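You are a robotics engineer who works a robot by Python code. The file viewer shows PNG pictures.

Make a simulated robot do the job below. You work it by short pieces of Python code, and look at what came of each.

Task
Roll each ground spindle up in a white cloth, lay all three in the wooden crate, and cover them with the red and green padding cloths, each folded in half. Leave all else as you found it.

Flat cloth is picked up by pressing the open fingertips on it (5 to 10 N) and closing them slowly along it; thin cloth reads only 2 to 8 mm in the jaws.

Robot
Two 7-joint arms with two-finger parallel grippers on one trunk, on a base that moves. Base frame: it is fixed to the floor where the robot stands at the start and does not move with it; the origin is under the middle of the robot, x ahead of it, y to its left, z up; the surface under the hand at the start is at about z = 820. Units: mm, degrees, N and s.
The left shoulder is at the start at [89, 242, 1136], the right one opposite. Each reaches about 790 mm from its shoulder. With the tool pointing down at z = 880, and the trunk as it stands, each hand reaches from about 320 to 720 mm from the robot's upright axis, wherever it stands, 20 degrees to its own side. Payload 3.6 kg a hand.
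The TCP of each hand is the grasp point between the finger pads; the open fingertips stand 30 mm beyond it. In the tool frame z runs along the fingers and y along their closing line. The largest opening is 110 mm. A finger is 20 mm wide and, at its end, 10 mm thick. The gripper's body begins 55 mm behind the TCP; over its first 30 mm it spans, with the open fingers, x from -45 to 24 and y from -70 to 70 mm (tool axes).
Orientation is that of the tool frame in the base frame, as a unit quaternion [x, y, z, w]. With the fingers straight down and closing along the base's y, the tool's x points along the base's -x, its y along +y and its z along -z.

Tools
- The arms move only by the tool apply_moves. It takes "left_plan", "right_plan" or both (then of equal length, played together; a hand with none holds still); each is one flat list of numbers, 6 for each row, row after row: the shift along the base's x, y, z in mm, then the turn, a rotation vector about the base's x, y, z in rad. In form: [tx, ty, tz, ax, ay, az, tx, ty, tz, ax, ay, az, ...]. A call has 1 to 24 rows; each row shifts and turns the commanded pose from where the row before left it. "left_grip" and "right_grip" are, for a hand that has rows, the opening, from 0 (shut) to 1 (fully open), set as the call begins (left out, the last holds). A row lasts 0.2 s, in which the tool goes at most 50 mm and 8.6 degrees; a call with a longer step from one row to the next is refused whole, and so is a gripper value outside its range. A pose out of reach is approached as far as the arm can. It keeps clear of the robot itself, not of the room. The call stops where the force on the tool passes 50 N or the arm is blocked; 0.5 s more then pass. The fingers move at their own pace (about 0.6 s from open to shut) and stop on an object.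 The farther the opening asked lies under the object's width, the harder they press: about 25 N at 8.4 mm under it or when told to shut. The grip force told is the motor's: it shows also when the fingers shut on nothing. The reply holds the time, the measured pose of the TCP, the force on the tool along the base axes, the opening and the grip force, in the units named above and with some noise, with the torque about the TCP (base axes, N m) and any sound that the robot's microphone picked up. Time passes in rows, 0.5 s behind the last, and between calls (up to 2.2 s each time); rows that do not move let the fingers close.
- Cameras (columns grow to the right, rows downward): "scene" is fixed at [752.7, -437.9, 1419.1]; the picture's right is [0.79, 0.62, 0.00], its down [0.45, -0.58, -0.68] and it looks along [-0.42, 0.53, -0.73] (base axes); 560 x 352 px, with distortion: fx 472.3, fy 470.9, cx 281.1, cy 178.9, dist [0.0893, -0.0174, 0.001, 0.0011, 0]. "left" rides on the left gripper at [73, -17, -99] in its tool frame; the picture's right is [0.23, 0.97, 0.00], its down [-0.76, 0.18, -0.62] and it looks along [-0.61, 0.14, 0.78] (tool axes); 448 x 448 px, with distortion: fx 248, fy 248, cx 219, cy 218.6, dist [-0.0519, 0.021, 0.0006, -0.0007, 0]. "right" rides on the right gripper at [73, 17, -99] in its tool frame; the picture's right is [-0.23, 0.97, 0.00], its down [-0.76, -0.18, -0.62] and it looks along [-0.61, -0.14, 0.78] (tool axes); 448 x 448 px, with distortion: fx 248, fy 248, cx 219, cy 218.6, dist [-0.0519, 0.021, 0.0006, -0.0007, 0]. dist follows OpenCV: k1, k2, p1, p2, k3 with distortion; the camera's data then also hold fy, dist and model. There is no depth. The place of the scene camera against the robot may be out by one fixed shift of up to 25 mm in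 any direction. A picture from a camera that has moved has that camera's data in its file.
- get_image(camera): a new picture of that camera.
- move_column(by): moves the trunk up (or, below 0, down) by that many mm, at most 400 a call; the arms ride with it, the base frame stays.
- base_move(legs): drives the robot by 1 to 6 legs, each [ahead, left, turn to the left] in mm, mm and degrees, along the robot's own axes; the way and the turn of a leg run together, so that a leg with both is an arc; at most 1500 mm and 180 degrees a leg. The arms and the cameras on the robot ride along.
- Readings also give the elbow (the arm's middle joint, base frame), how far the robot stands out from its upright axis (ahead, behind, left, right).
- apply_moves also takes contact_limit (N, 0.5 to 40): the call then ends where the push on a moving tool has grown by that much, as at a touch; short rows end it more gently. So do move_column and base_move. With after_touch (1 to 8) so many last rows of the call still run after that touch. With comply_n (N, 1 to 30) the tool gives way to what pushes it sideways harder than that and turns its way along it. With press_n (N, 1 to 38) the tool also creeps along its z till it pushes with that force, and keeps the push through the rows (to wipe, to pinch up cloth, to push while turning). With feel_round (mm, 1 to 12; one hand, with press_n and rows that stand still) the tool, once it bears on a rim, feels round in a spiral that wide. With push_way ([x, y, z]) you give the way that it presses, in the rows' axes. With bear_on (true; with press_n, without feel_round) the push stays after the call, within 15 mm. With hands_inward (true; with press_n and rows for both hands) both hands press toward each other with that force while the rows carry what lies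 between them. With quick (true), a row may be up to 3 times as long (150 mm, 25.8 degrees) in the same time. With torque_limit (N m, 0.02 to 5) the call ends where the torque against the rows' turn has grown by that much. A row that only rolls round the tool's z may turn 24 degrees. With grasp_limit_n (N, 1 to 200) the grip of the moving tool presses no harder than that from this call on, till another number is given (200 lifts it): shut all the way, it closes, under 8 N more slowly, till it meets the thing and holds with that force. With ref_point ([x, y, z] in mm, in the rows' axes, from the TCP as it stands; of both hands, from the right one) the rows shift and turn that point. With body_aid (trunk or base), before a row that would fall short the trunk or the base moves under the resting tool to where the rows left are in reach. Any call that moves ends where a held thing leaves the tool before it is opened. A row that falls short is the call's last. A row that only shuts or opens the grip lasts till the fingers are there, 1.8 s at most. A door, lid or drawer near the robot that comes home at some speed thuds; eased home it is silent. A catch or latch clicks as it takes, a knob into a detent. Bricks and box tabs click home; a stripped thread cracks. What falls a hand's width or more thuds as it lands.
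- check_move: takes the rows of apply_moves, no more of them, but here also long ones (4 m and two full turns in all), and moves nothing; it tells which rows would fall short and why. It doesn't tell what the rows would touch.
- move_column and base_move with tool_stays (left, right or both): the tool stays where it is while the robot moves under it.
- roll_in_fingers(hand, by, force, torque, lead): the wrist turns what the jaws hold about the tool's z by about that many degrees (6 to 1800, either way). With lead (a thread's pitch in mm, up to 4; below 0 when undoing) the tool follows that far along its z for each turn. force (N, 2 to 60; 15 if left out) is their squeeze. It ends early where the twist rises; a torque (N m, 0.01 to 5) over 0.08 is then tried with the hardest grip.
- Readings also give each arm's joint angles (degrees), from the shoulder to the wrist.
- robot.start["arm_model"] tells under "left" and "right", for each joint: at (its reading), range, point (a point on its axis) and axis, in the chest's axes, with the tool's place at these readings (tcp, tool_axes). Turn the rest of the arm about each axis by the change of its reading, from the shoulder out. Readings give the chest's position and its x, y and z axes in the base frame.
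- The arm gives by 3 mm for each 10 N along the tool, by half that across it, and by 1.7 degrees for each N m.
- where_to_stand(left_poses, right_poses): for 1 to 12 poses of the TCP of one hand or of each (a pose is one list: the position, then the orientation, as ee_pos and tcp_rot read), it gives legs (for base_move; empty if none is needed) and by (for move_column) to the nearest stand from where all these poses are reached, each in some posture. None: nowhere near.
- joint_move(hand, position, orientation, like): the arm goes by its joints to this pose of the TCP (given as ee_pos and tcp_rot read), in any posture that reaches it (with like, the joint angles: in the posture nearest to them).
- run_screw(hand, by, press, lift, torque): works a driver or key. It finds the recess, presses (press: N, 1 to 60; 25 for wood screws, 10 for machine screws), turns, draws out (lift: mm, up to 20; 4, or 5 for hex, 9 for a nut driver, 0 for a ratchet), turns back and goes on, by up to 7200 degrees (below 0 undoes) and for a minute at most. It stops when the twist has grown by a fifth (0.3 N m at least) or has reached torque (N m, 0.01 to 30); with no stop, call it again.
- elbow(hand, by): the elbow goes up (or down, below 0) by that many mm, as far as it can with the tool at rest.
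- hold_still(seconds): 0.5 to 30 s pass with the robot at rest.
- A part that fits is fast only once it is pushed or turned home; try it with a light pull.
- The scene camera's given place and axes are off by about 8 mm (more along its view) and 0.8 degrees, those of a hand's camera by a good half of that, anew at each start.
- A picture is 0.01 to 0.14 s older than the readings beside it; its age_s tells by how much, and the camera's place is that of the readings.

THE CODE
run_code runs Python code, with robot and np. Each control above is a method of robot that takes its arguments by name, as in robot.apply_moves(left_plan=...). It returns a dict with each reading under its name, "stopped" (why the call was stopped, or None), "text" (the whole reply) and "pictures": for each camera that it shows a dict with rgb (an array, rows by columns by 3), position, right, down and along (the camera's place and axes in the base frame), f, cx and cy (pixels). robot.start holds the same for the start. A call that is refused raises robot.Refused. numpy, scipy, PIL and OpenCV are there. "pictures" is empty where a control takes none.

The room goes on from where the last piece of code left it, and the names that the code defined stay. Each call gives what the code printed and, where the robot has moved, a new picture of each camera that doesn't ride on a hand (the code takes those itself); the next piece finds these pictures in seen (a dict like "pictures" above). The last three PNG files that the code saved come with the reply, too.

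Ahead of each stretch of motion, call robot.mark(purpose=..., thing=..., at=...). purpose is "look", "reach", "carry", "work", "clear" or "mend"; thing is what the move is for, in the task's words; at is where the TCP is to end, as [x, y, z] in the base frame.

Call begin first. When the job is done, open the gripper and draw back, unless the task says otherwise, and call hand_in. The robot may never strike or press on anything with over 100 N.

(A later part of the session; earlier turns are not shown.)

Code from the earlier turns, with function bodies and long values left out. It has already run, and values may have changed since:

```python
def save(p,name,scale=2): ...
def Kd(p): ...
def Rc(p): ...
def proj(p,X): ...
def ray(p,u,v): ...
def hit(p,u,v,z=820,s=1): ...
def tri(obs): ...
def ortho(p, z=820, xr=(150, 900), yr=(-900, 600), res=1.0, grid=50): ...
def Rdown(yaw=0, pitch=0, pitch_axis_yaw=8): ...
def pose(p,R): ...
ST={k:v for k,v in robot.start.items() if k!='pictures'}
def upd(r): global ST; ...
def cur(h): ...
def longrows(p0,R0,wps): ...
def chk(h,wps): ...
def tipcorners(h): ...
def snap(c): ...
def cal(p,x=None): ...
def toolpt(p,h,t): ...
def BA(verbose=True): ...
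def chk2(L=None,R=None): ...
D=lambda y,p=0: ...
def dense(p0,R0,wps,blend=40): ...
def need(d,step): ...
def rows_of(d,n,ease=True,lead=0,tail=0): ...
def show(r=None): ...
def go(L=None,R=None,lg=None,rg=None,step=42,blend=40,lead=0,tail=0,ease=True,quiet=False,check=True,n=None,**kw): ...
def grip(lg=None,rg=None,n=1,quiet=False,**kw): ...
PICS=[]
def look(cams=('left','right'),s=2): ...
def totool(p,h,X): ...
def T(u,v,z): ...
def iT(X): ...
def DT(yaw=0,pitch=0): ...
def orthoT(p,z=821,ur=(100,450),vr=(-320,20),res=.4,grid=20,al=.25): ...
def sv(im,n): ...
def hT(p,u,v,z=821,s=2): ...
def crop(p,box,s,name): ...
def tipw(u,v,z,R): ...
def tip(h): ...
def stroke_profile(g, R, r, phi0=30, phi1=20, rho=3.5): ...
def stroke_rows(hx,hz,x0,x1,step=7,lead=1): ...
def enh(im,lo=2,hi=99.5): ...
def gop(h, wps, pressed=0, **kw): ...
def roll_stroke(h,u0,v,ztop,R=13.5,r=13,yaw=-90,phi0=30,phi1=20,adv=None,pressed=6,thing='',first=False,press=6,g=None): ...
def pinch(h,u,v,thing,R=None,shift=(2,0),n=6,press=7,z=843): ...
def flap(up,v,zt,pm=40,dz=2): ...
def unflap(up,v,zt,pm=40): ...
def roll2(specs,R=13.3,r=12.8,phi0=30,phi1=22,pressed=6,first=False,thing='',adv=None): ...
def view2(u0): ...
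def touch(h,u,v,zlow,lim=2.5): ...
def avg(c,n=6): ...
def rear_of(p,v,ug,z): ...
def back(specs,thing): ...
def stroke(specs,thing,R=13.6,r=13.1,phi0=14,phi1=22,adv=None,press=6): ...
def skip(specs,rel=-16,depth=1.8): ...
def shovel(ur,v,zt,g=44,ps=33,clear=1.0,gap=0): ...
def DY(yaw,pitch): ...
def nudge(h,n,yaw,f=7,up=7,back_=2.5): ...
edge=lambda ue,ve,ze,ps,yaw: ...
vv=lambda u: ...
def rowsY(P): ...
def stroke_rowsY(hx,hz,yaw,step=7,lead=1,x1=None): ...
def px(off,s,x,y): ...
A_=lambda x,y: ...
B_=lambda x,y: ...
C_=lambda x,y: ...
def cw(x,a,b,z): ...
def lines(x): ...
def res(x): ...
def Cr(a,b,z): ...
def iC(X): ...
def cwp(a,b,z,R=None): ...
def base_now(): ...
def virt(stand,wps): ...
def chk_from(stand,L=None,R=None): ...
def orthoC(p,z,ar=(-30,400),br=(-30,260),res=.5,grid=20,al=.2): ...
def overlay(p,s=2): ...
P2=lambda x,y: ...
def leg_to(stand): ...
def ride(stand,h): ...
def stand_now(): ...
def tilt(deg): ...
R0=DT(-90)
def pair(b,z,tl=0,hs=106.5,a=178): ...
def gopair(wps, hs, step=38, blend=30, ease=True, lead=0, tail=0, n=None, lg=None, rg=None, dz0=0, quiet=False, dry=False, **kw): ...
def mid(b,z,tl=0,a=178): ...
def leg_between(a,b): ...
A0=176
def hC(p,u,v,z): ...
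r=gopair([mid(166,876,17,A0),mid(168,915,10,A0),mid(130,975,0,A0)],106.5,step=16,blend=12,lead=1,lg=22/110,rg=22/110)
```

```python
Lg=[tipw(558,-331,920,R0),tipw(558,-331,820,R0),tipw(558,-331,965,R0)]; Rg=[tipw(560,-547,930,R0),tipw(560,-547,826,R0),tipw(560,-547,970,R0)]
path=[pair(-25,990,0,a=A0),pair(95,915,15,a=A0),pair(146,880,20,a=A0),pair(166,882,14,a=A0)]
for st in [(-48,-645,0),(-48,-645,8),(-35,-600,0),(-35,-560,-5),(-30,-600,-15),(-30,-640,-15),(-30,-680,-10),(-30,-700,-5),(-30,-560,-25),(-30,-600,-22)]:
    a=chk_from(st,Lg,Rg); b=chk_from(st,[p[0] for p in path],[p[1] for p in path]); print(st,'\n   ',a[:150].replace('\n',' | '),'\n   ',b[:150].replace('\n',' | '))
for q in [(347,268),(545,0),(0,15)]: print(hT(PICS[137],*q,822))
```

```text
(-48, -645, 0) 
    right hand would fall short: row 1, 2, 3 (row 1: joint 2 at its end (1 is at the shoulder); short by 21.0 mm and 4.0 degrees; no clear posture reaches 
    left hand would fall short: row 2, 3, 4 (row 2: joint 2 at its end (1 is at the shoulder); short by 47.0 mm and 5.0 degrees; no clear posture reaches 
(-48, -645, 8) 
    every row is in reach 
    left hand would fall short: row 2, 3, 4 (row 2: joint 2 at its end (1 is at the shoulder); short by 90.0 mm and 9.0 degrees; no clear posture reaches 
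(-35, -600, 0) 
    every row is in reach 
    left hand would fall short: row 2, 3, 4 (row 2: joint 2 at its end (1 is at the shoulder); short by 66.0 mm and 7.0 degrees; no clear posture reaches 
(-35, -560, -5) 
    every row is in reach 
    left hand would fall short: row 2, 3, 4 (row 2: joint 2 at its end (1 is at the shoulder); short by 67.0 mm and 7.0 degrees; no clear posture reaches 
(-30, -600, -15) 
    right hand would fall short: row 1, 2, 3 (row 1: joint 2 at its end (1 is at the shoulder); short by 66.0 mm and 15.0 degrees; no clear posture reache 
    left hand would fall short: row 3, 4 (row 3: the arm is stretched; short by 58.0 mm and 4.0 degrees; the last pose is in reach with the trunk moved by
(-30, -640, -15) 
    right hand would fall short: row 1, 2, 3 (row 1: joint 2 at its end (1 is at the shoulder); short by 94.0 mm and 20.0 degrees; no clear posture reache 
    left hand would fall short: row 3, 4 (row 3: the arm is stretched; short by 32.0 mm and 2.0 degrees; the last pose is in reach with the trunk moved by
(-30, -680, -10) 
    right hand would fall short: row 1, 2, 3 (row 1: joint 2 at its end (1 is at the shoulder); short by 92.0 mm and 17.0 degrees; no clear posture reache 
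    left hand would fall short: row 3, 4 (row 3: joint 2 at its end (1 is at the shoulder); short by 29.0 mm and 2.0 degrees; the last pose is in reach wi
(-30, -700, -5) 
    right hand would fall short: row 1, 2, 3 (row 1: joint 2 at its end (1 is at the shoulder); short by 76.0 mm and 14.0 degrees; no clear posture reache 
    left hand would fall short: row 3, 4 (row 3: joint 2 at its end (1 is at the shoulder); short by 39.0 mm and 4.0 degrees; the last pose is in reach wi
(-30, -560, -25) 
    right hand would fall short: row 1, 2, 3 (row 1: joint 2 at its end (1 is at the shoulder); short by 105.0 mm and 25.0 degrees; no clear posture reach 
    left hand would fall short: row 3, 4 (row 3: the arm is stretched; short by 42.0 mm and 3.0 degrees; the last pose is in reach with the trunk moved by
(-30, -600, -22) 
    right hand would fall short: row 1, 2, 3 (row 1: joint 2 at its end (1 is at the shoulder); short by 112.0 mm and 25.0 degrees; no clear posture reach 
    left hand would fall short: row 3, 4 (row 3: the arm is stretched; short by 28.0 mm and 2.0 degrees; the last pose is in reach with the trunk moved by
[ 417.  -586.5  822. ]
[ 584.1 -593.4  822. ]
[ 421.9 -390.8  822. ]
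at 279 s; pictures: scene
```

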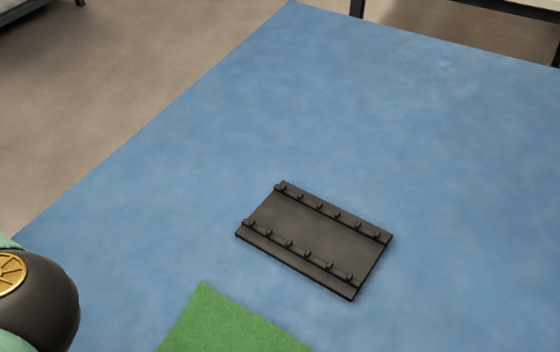

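```python
S4=(-45,-560,3)
print(chk_from(S4,Lg,Rg))
robot.mark(purpose='reach',thing='green padding cloth',at=ride(S4,'left')[0].tolist())
r=upd(robot.base_move(legs=[leg_to(S4)])); show(r); print(stand_now(),tip('left'),tip('right'))
look(['left','right'])
sv(orthoT(PICS[-2],z=822,ur=(380,740),vr=(-620,-260),res=.5),'left.png')
sv(orthoT(PICS[-1],z=828,ur=(380,740),vr=(-620,-260),res=.5),'right.png')
sv(orthoT(PICS[108],z=822,ur=(380,740),vr=(-620,-260),res=.5),'o.png')
```

```text
every row is in reach
left [ 563.6 -270.4 1001.3] rpy [-1.000e-01  1.000e-01 -1.157e+02] w 22.4 g 0.1 F [-0.7, 0.5, -0.4] T [-0.06, -0.09, 0.01] q [98.1, 30.9, -74.9, 79.2, 131.2, -129.2, -32.2]
right [ 470.4 -461.5 1008.5] rpy [  -0.5   -0.4 -115.6] w 21.6 g 0.1 F [-0.2, 0.4, 0.3] T [-0.03, -0.01, 0.0] q [118.3, 8.7, -99.4, 92.6, -103.1, 99.6, -3.2]
t 280.9 stopped None base [24.6, -564.2, 10.5]
[ -46.3 -562.8    3.3] [ 525.2 -338.9  971.3] [ 408.5 -516.8  978.5]
pic 143 left
pic 144 right
at 281 s; pictures: scene, left.png, right.png, o.png
```

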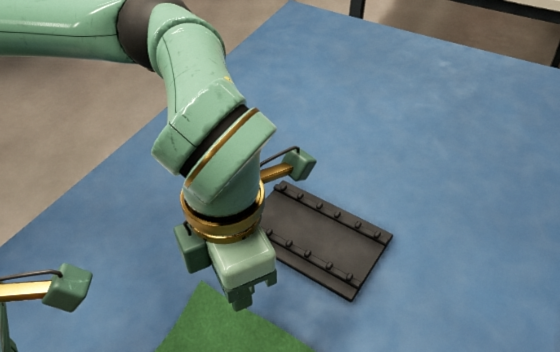

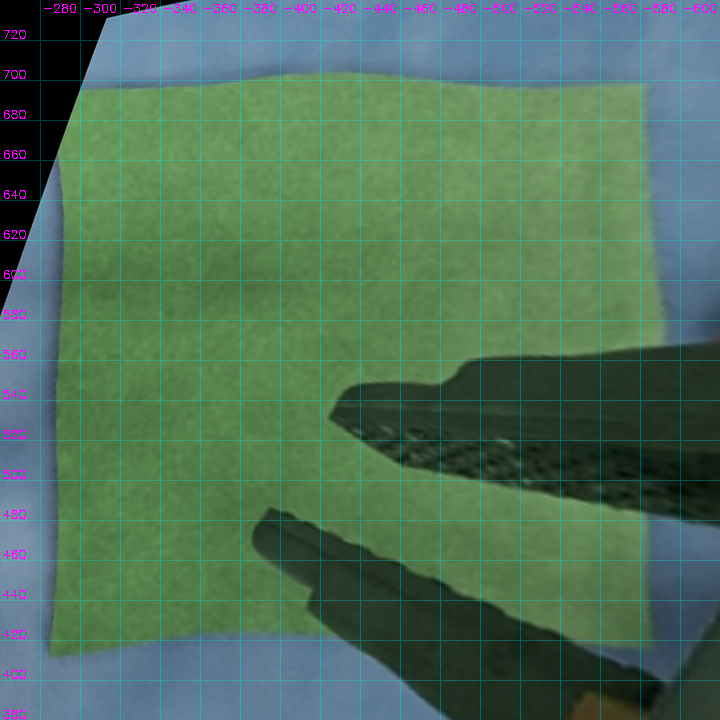

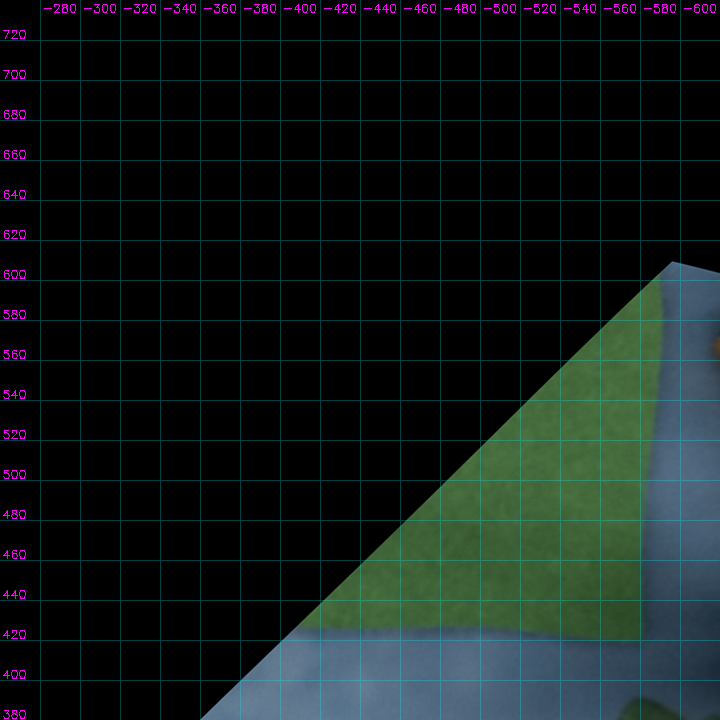

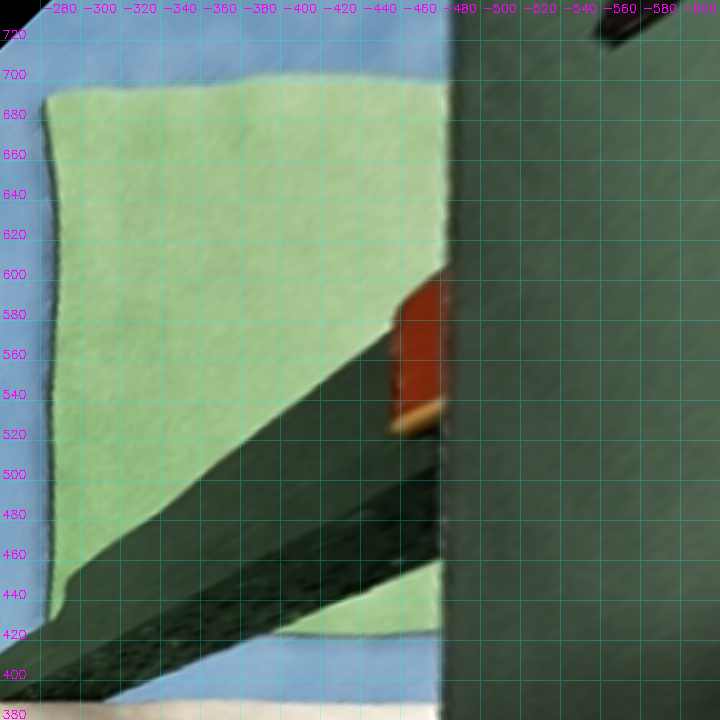

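```python
robot.mark(purpose='reach',thing='green padding cloth, at its centre line',at=tipw(557.5,-332,822,R0)[0].tolist())
r=go(L=[tipw(555,-332,890,DT(-95)),tipw(557.5,-332,826,R0)],R=[tipw(552,-543,915,DT(-95)),tipw(559.5,-547,833.5,R0)],lg=44/110,rg=44/110,blend=40,step=36,quiet=True)
print(tip('left'),tip('right'),ST['left_wrist_force'],ST['right_wrist_force'])
robot.mark(purpose='work',thing='pinch up the fold of the green padding cloth',at=tipw(557.5,-332,820,R0)[0].tolist())
r=upd(robot.apply_moves(left_plan=[0.]*24,right_plan=[0.]*24,press_n=7)); print(tip('left'),tip('right'),ST['left_wrist_force'],ST['right_wrist_force'])
look(['left','right'])
```

```text
[ 557.7 -331.7  826.5] [ 559.8 -546.6  833.4] [-0.1, 0.1, -0.1] [-0.1, -0.3, 0.3]
[ 557.4 -331.9  819.8] [ 559.4 -546.5  828.1] [0.6, 1.2, 6.5] [0.3, 0.4, 6.9]
pic 145 left
pic 146 right
at 285 s; pictures: scene, left.png, right.png
```

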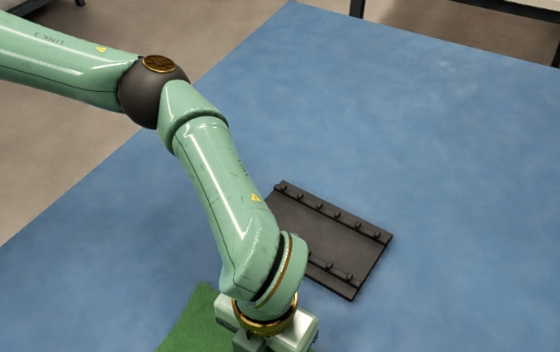

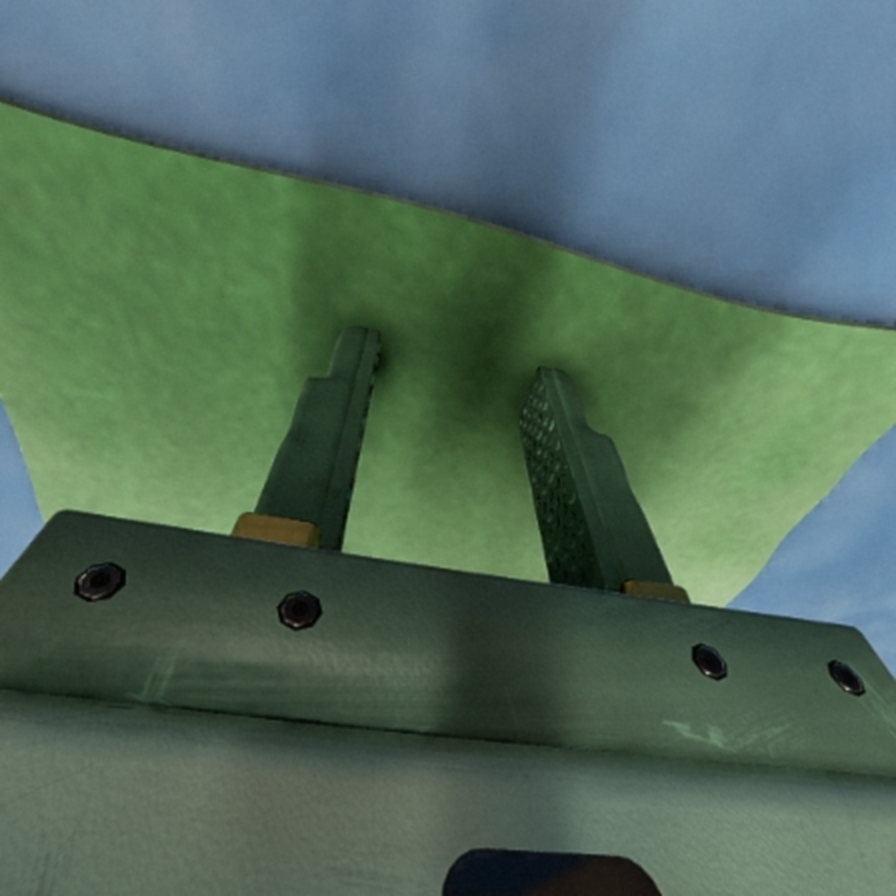

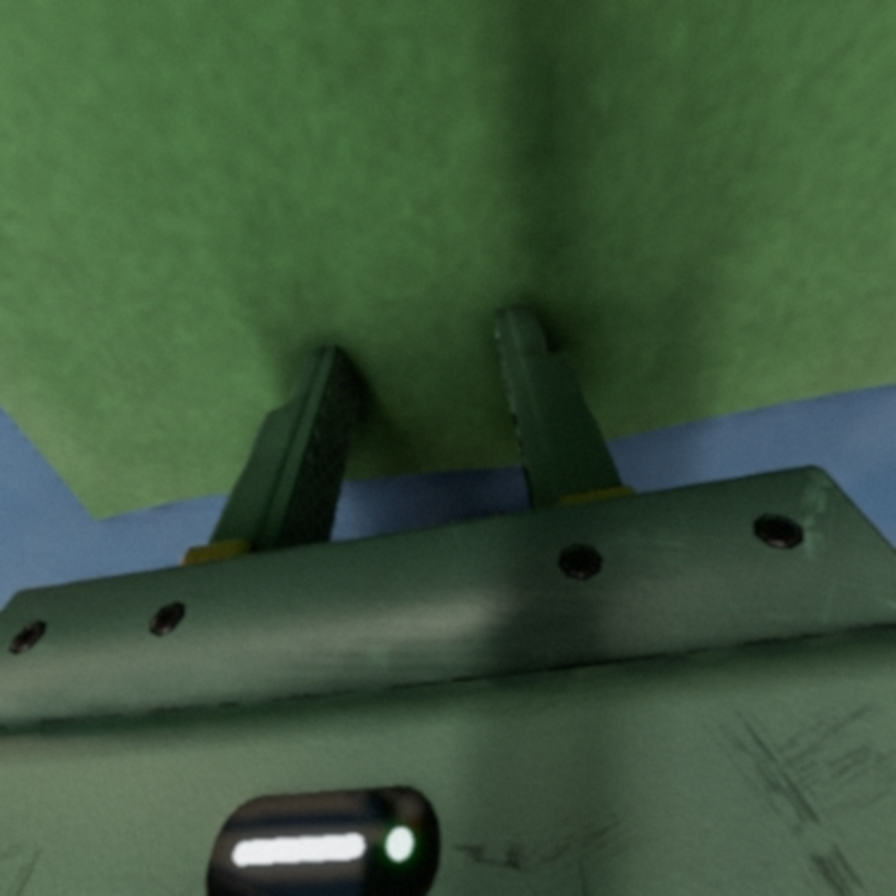

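```python
r=upd(robot.apply_moves(left_plan=[0.]*48,right_plan=[0.]*48,left_grip=0,right_grip=0,press_n=7,grasp_limit_n=7)); show(r); print(tip('left'),tip('right'))
look(['left','right'])
```

```text
left [ 594.8 -259.5  849.8] rpy [  0.2   0.2 -82.5] w 6.2 g 5.2 F [0.1, -0.6, 6.2] T [-0.07, -0.06, 0.01] q [83.6, 25.5, -76.5, 64.8, 107.4, -107.2, -21.0]
right [ 623.1 -472.5  857.8] rpy [  0.2   0.3 -82.9] w 5.2 g 8.5 F [-0.7, 0.4, 7.6] T [-0.03, -0.04, 0.0] q [99.9, -1.0, -110.5, 49.3, -102.6, 87.4, -63.6]
t 289.0 stopped None base [24.7, -564.3, 10.4]
>> left joints allow a turn about the tool's z of: [150.0, -200.0]
>> right joints allow a turn about the tool's z of: [240.0, -100.0]
[ 557.7 -331.9  819.8] [ 559.1 -546.7  827.8]
pic 147 left
pic 148 right
at 289 s; pictures: scene, left.png, right.png
```

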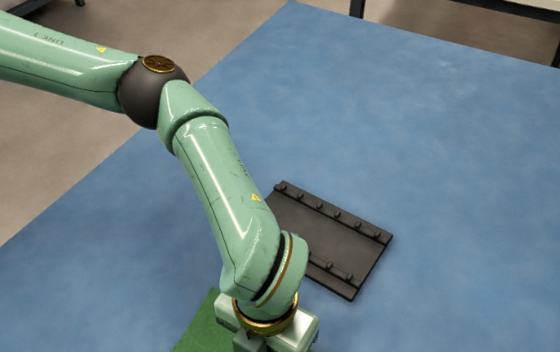

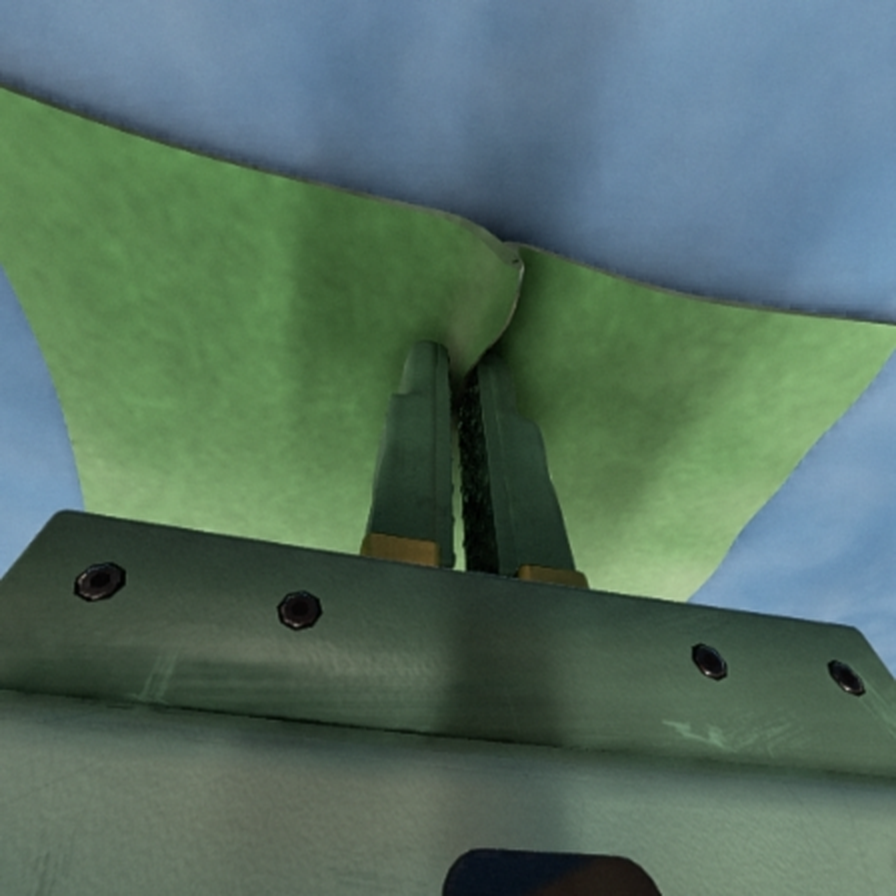

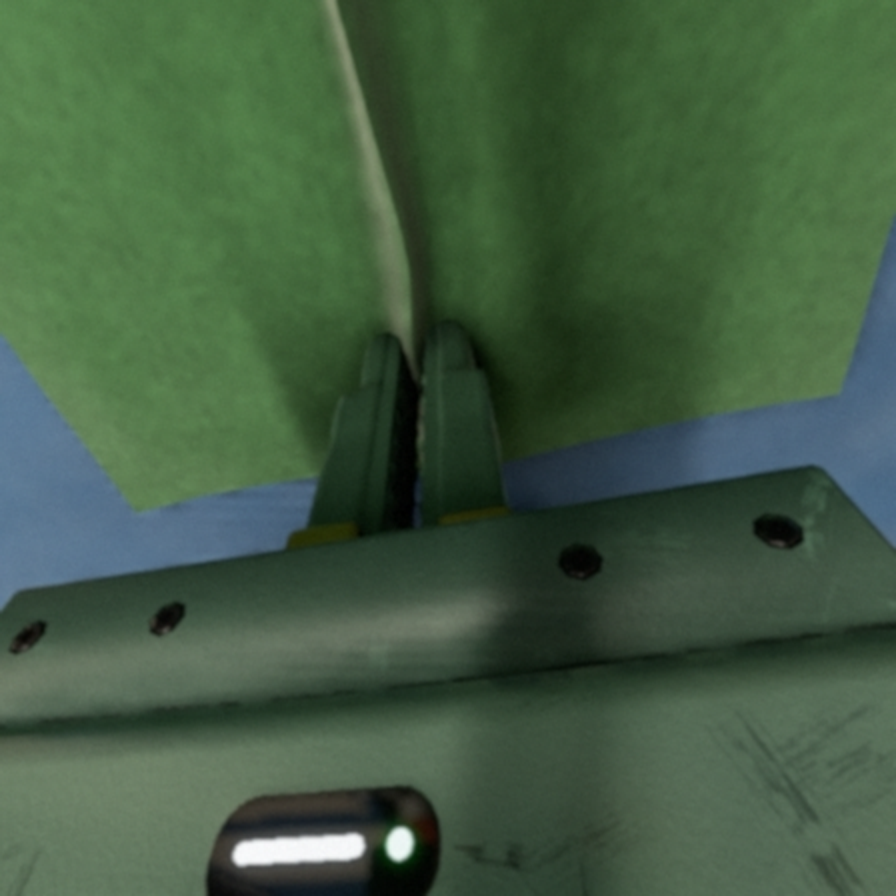

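```python
S3=(-40,-655,-31)
path=[pair(-35,1010,a=A0),pair(-18,985,0,a=A0),pair(35,965,5,a=A0),pair(95,918,15,a=A0),pair(146,881,23,a=A0),pair(166,883,17,a=A0),pair(168,920,10,a=A0)]
print(chk_from(S3,[p[0] for p in path],[p[1] for p in path]))
carry=virt(S3,[mid(-35,1010,0,A0)])[0]; print(iT(carry[0]))
robot.mark(purpose='work',thing='fold the green padding cloth in half by lifting its centre line',at=(carry[0]+carry[1].apply([106,0,0])).tolist())
r=gopair([tipw(558,-438,965,R0),carry],106,step=32,blend=45,lead=1,dz0=2,lg=0,rg=0,grasp_limit_n=200)
look(['left','right','scene']); print(tip('left'),tip('right'))
```

```text
every row is in reach
[ 312.25116036 -328.90792032 1040.        ]
left [ 394.6 -190.1 1035. ] rpy [-1.000e-01 -4.000e-01 -1.149e+02] w 5.6 g 4.8 F [-0.5, 0.0, -0.6] T [-0.01, -0.07, 0.02] q [102.2, 64.6, -74.2, 118.2, 147.2, -132.0, -22.2]
right [ 306.9 -383.2 1042.8] rpy [  -0.4   -0.2 -114.5] w 4.4 g 24.4 F [-0.2, -0.1, 0.0] T [0.03, -0.04, 0.08] q [123.7, -10.4, -89.6, 97.2, -98.9, 100.6, 20.2]
t 292.5 stopped None base [24.7, -564.3, 10.4]
>> left joints allow a turn about the tool's z of: [170.0, -220.0]
>> right joints allow a turn about the tool's z of: [180.0, -190.0]
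pic 149 left
pic 150 right
pic 151 scene
[ 367.5 -238.2 1005. ] [ 256.2 -418.6 1012.8]
at 294 s; pictures: scene, left.png, right.png, scene.png
```

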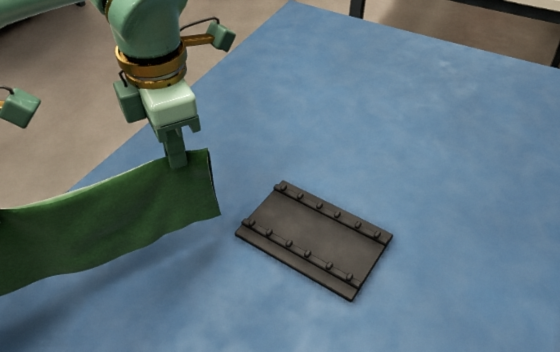

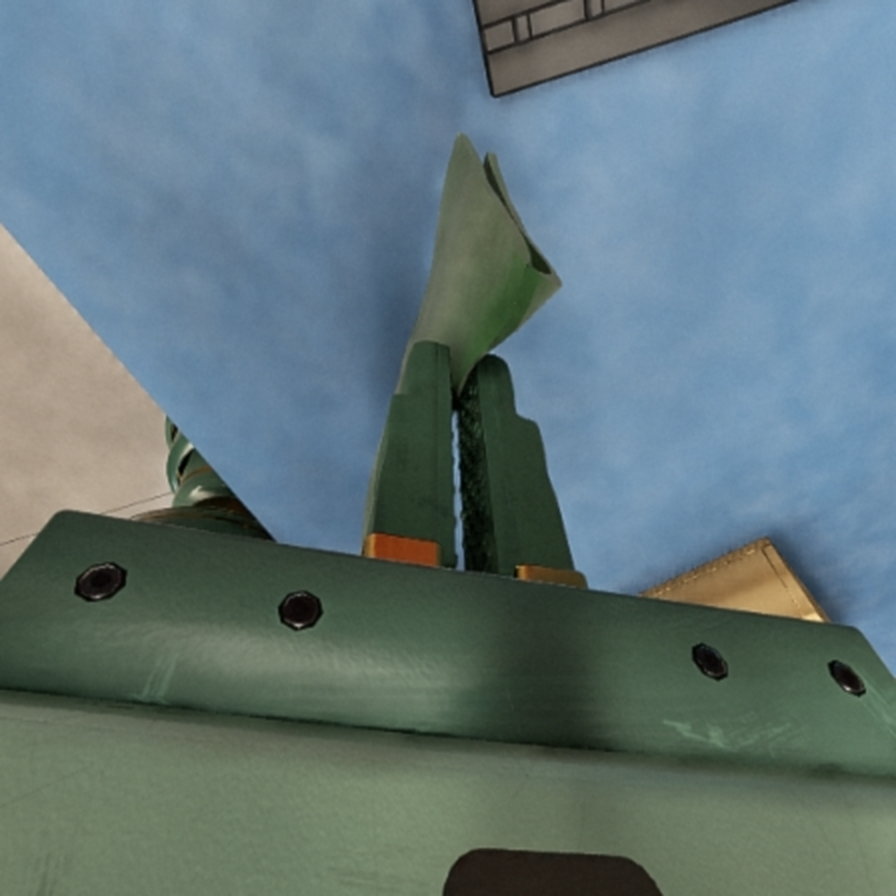

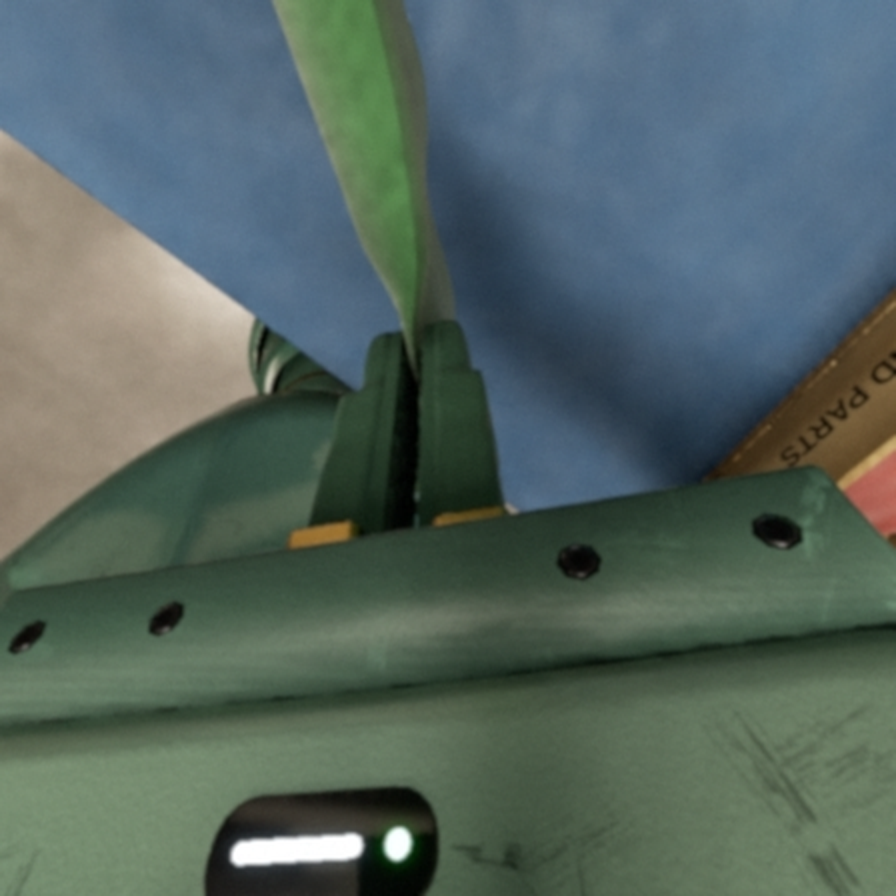

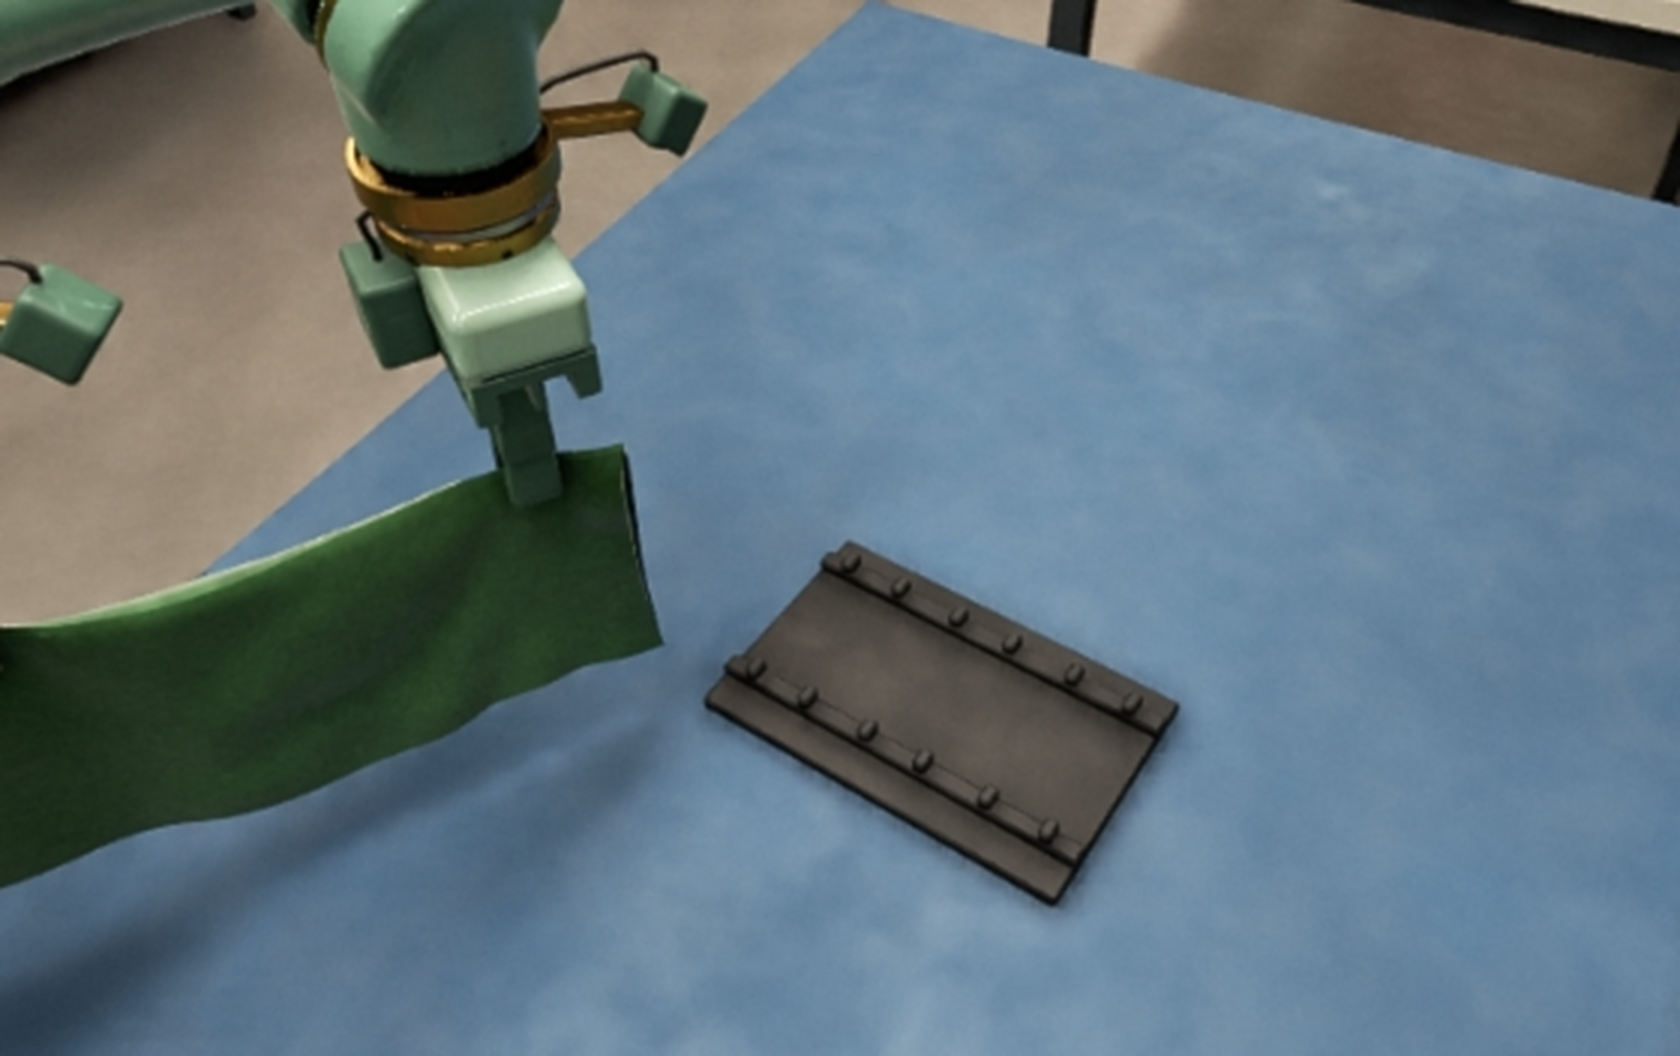

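```python
robot.mark(purpose='carry',thing='folded green padding cloth to the crate',at=ride(S3,'left')[0].tolist())
r=upd(robot.base_move(legs=[leg_to(S3)])); show(r); print(stand_now(),iC(tip('left')),iC(tip('right')))
look(['left','right']); sv(overlay(PICS[-2]),'left.png'); sv(overlay(PICS[-1]),'right.png')
```

```text
left [ 560.1 -563.4 1034.7] rpy [-1.000e-01  0.000e+00 -1.501e+02] w 5.6 g 4.3 F [-0.4, 0.3, -0.3] T [-0.05, -0.03, 0.03] q [102.2, 64.5, -74.3, 118.2, 146.9, -132.1, -21.9]
right [ 377.  -670.2 1042.1] rpy [  -0.4   -0.2 -149.7] w 4.4 g 24.6 F [0.5, 0.8, -0.3] T [-0.07, 0.03, 0.08] q [123.6, -10.4, -89.7, 97.2, -99.0, 100.5, 20.1]
t 296.3 stopped None base [38.6, -656.6, -25.3]
[ -44.  -656.3  -32.5] [ 278.4  -26.4 1004.7] [  66.3  -30.1 1012.1]
pic 152 left
pic 153 right
at 298 s; pictures: scene, left.png, right.png
```

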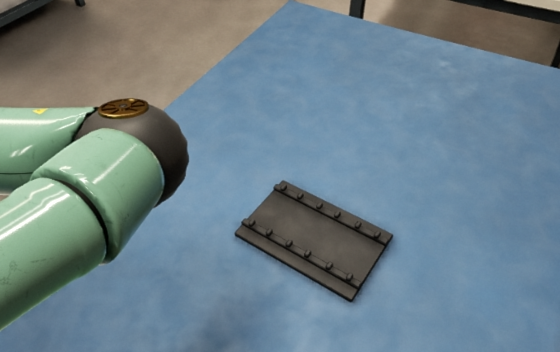

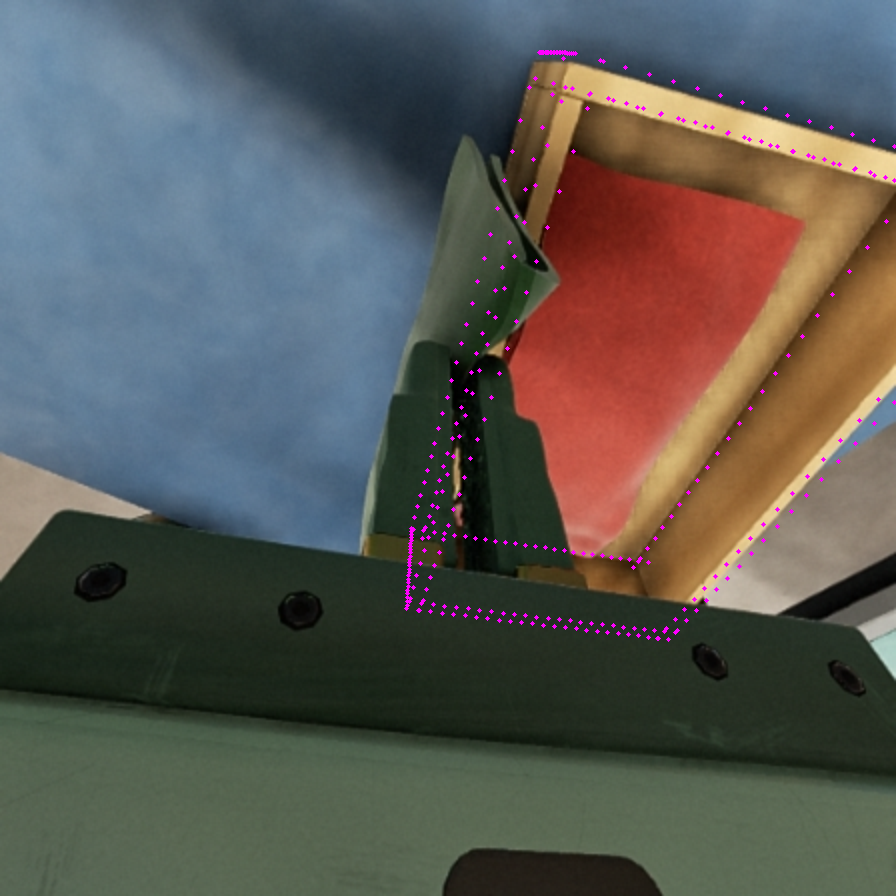

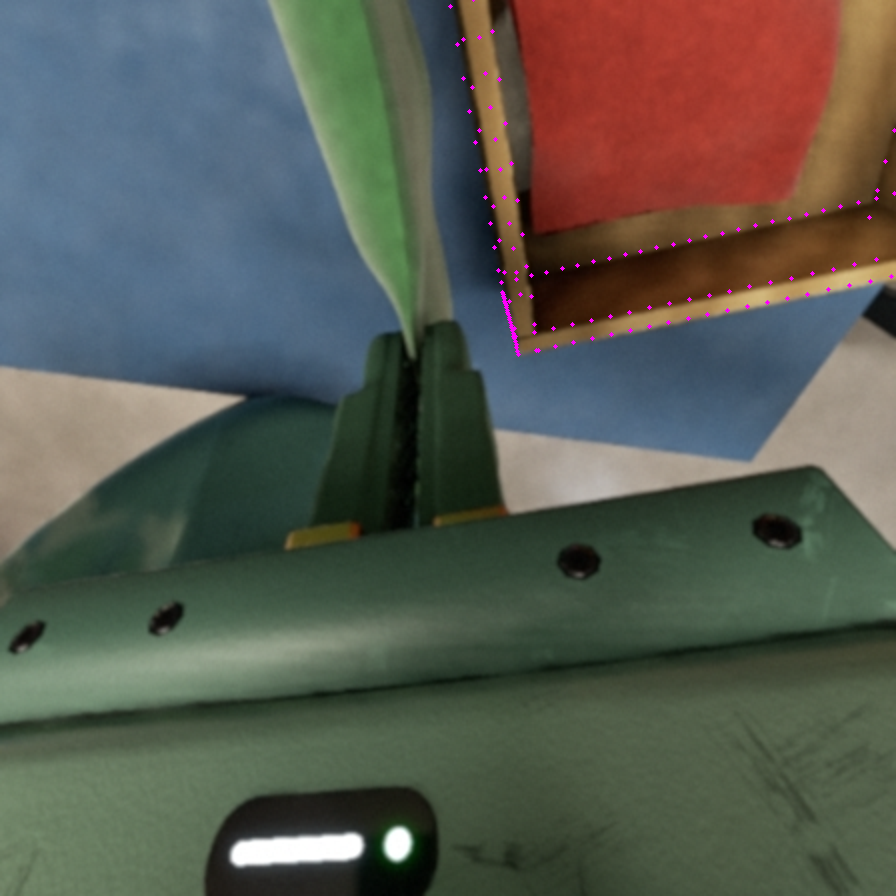

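```python
W=[mid(-14,985,0,A0),mid(37,963,5,A0),mid(97,916,15,A0),mid(144,880,23,A0)]
robot.mark(purpose='carry',thing='folded green padding cloth over the rolls',at=pair(144,880,23,a=A0)[0][0].tolist())
r=gopair(W,106,step=17,blend=20)
if r:
    print(iC(tip('left')),iC(tip('right'))); look(['left','right']); sv(orthoC(PICS[-2],863),'o.png')
```

```text
left [ 658.2 -718.   904.1] rpy [ -22.9   -0.2 -148.8] w 5.6 g 3.7 F [-0.8, 0.1, -0.2] T [-0.01, 0.0, 0.01] q [93.5, 16.2, -86.3, 50.8, 138.8, -141.3, -34.3]
right [ 476.4 -827.3  910.4] rpy [ -23.    -0.  -148.7] w 4.4 g 25.1 F [0.6, 1.6, 0.2] T [-0.19, -0.02, 0.07] q [100.8, 10.5, -99.4, 79.9, -92.5, 90.9, -18.5]
t 302.0 stopped None base [38.6, -656.5, -25.3]
>> left joints allow a turn about the tool's z of: [150.0, -230.0]
>> right joints allow a turn about the tool's z of: [190.0, -150.0]
[282.1 145.  876.5] [ 70.1 144.3 882.8]
pic 154 left
pic 155 right
at 302 s; pictures: scene, left.png, right.png, o.png
```

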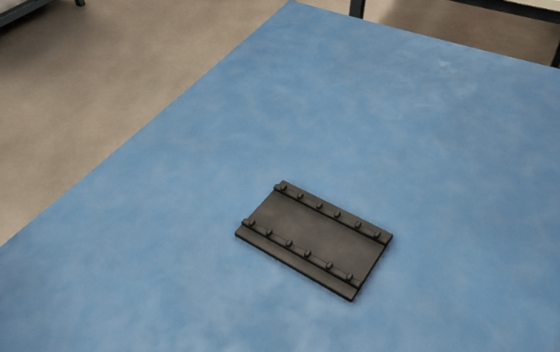

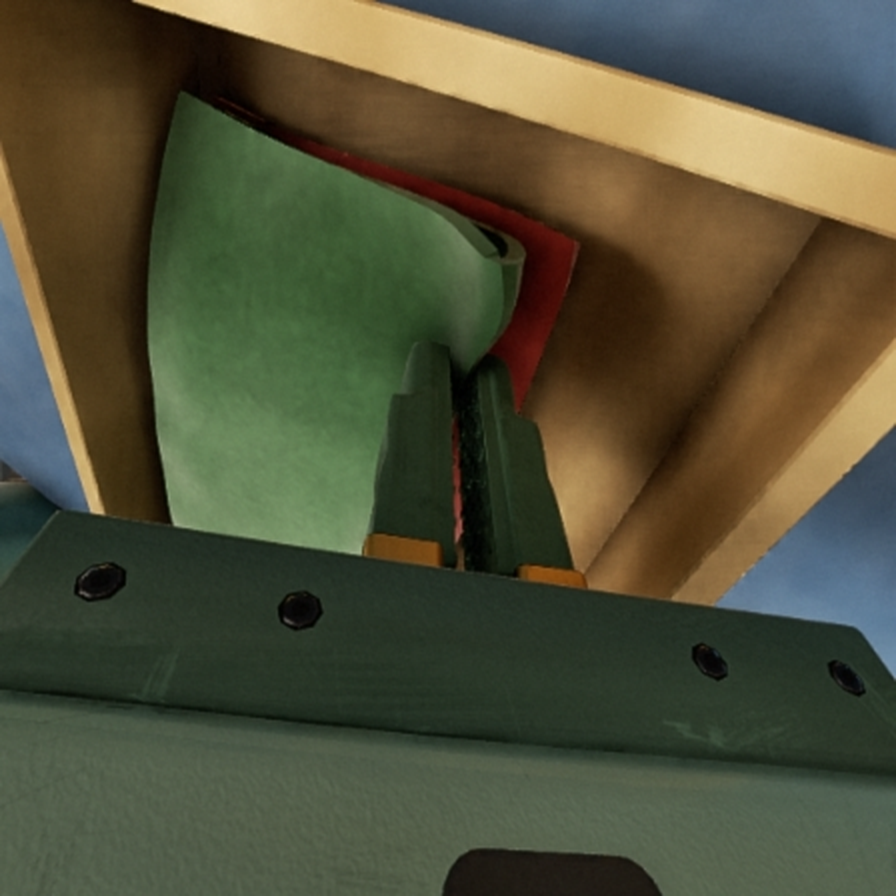

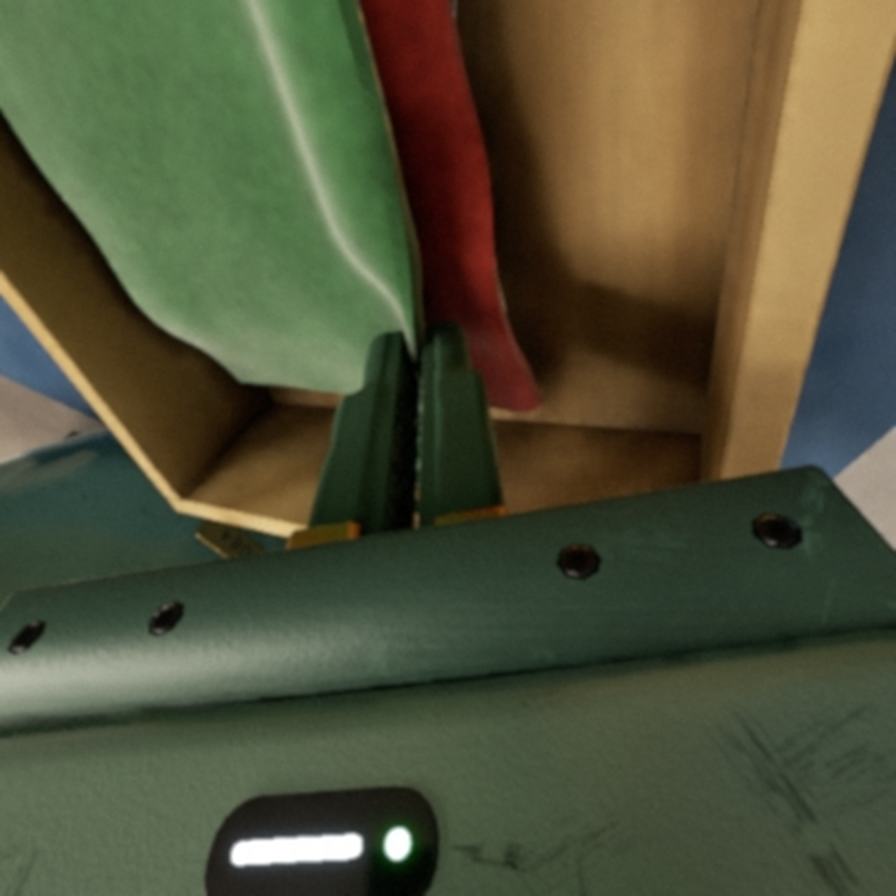

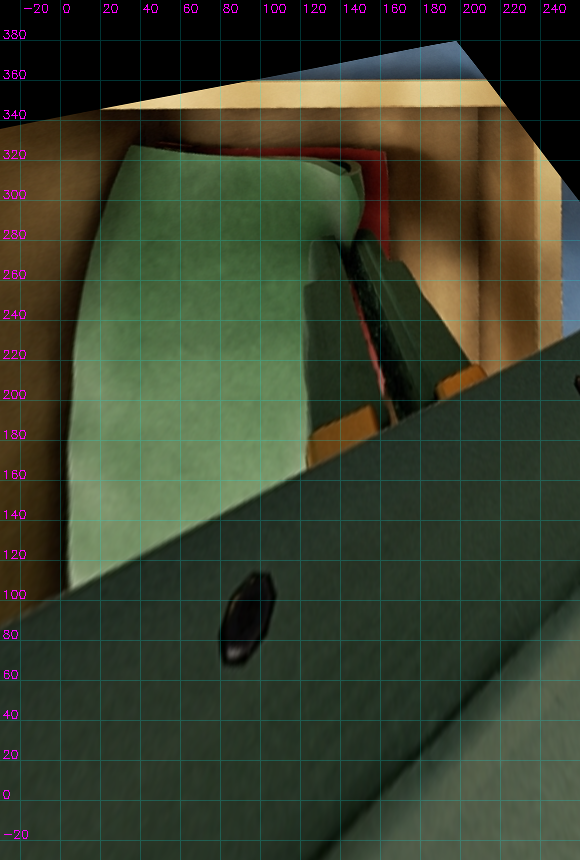

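```python
robot.mark(purpose='clear',thing='green padding cloth',at=pair(100,1000,0,a=A0)[0][0].tolist())
r=gopair([mid(166,880,17,A0),mid(168,918,10,A0),mid(100,1000,0,A0)],106,step=17,blend=12,lead=1,lg=22/110,rg=22/110)
if r:
    look(['left','right']); sv(orthoC(PICS[-2],865),'o.png')
```

```text
left [ 627.8 -669.7 1025.8] rpy [   0.     0.  -148.8] w 21.6 g 0.0 F [0.0, 0.3, -0.1] T [-0.04, -0.01, 0.0] q [102.0, 42.5, -77.1, 92.9, 138.5, -130.1, -26.1]
right [ 447.6 -779.3 1033.6] rpy [ 1.000e-01 -0.000e+00 -1.489e+02] w 22.4 g 0.1 F [0.0, 0.5, 0.4] T [-0.05, -0.02, 0.0] q [122.6, 2.8, -97.5, 93.2, -99.5, 99.7, 0.9]
t 305.5 stopped None base [38.6, -656.5, -25.3]
>> left joints allow a turn about the tool's z of: [170.0, -240.0]
>> right joints allow a turn about the tool's z of: [200.0, -170.0]
pic 156 left
pic 157 right
at 305 s; pictures: scene, left.png, right.png, o.png
```

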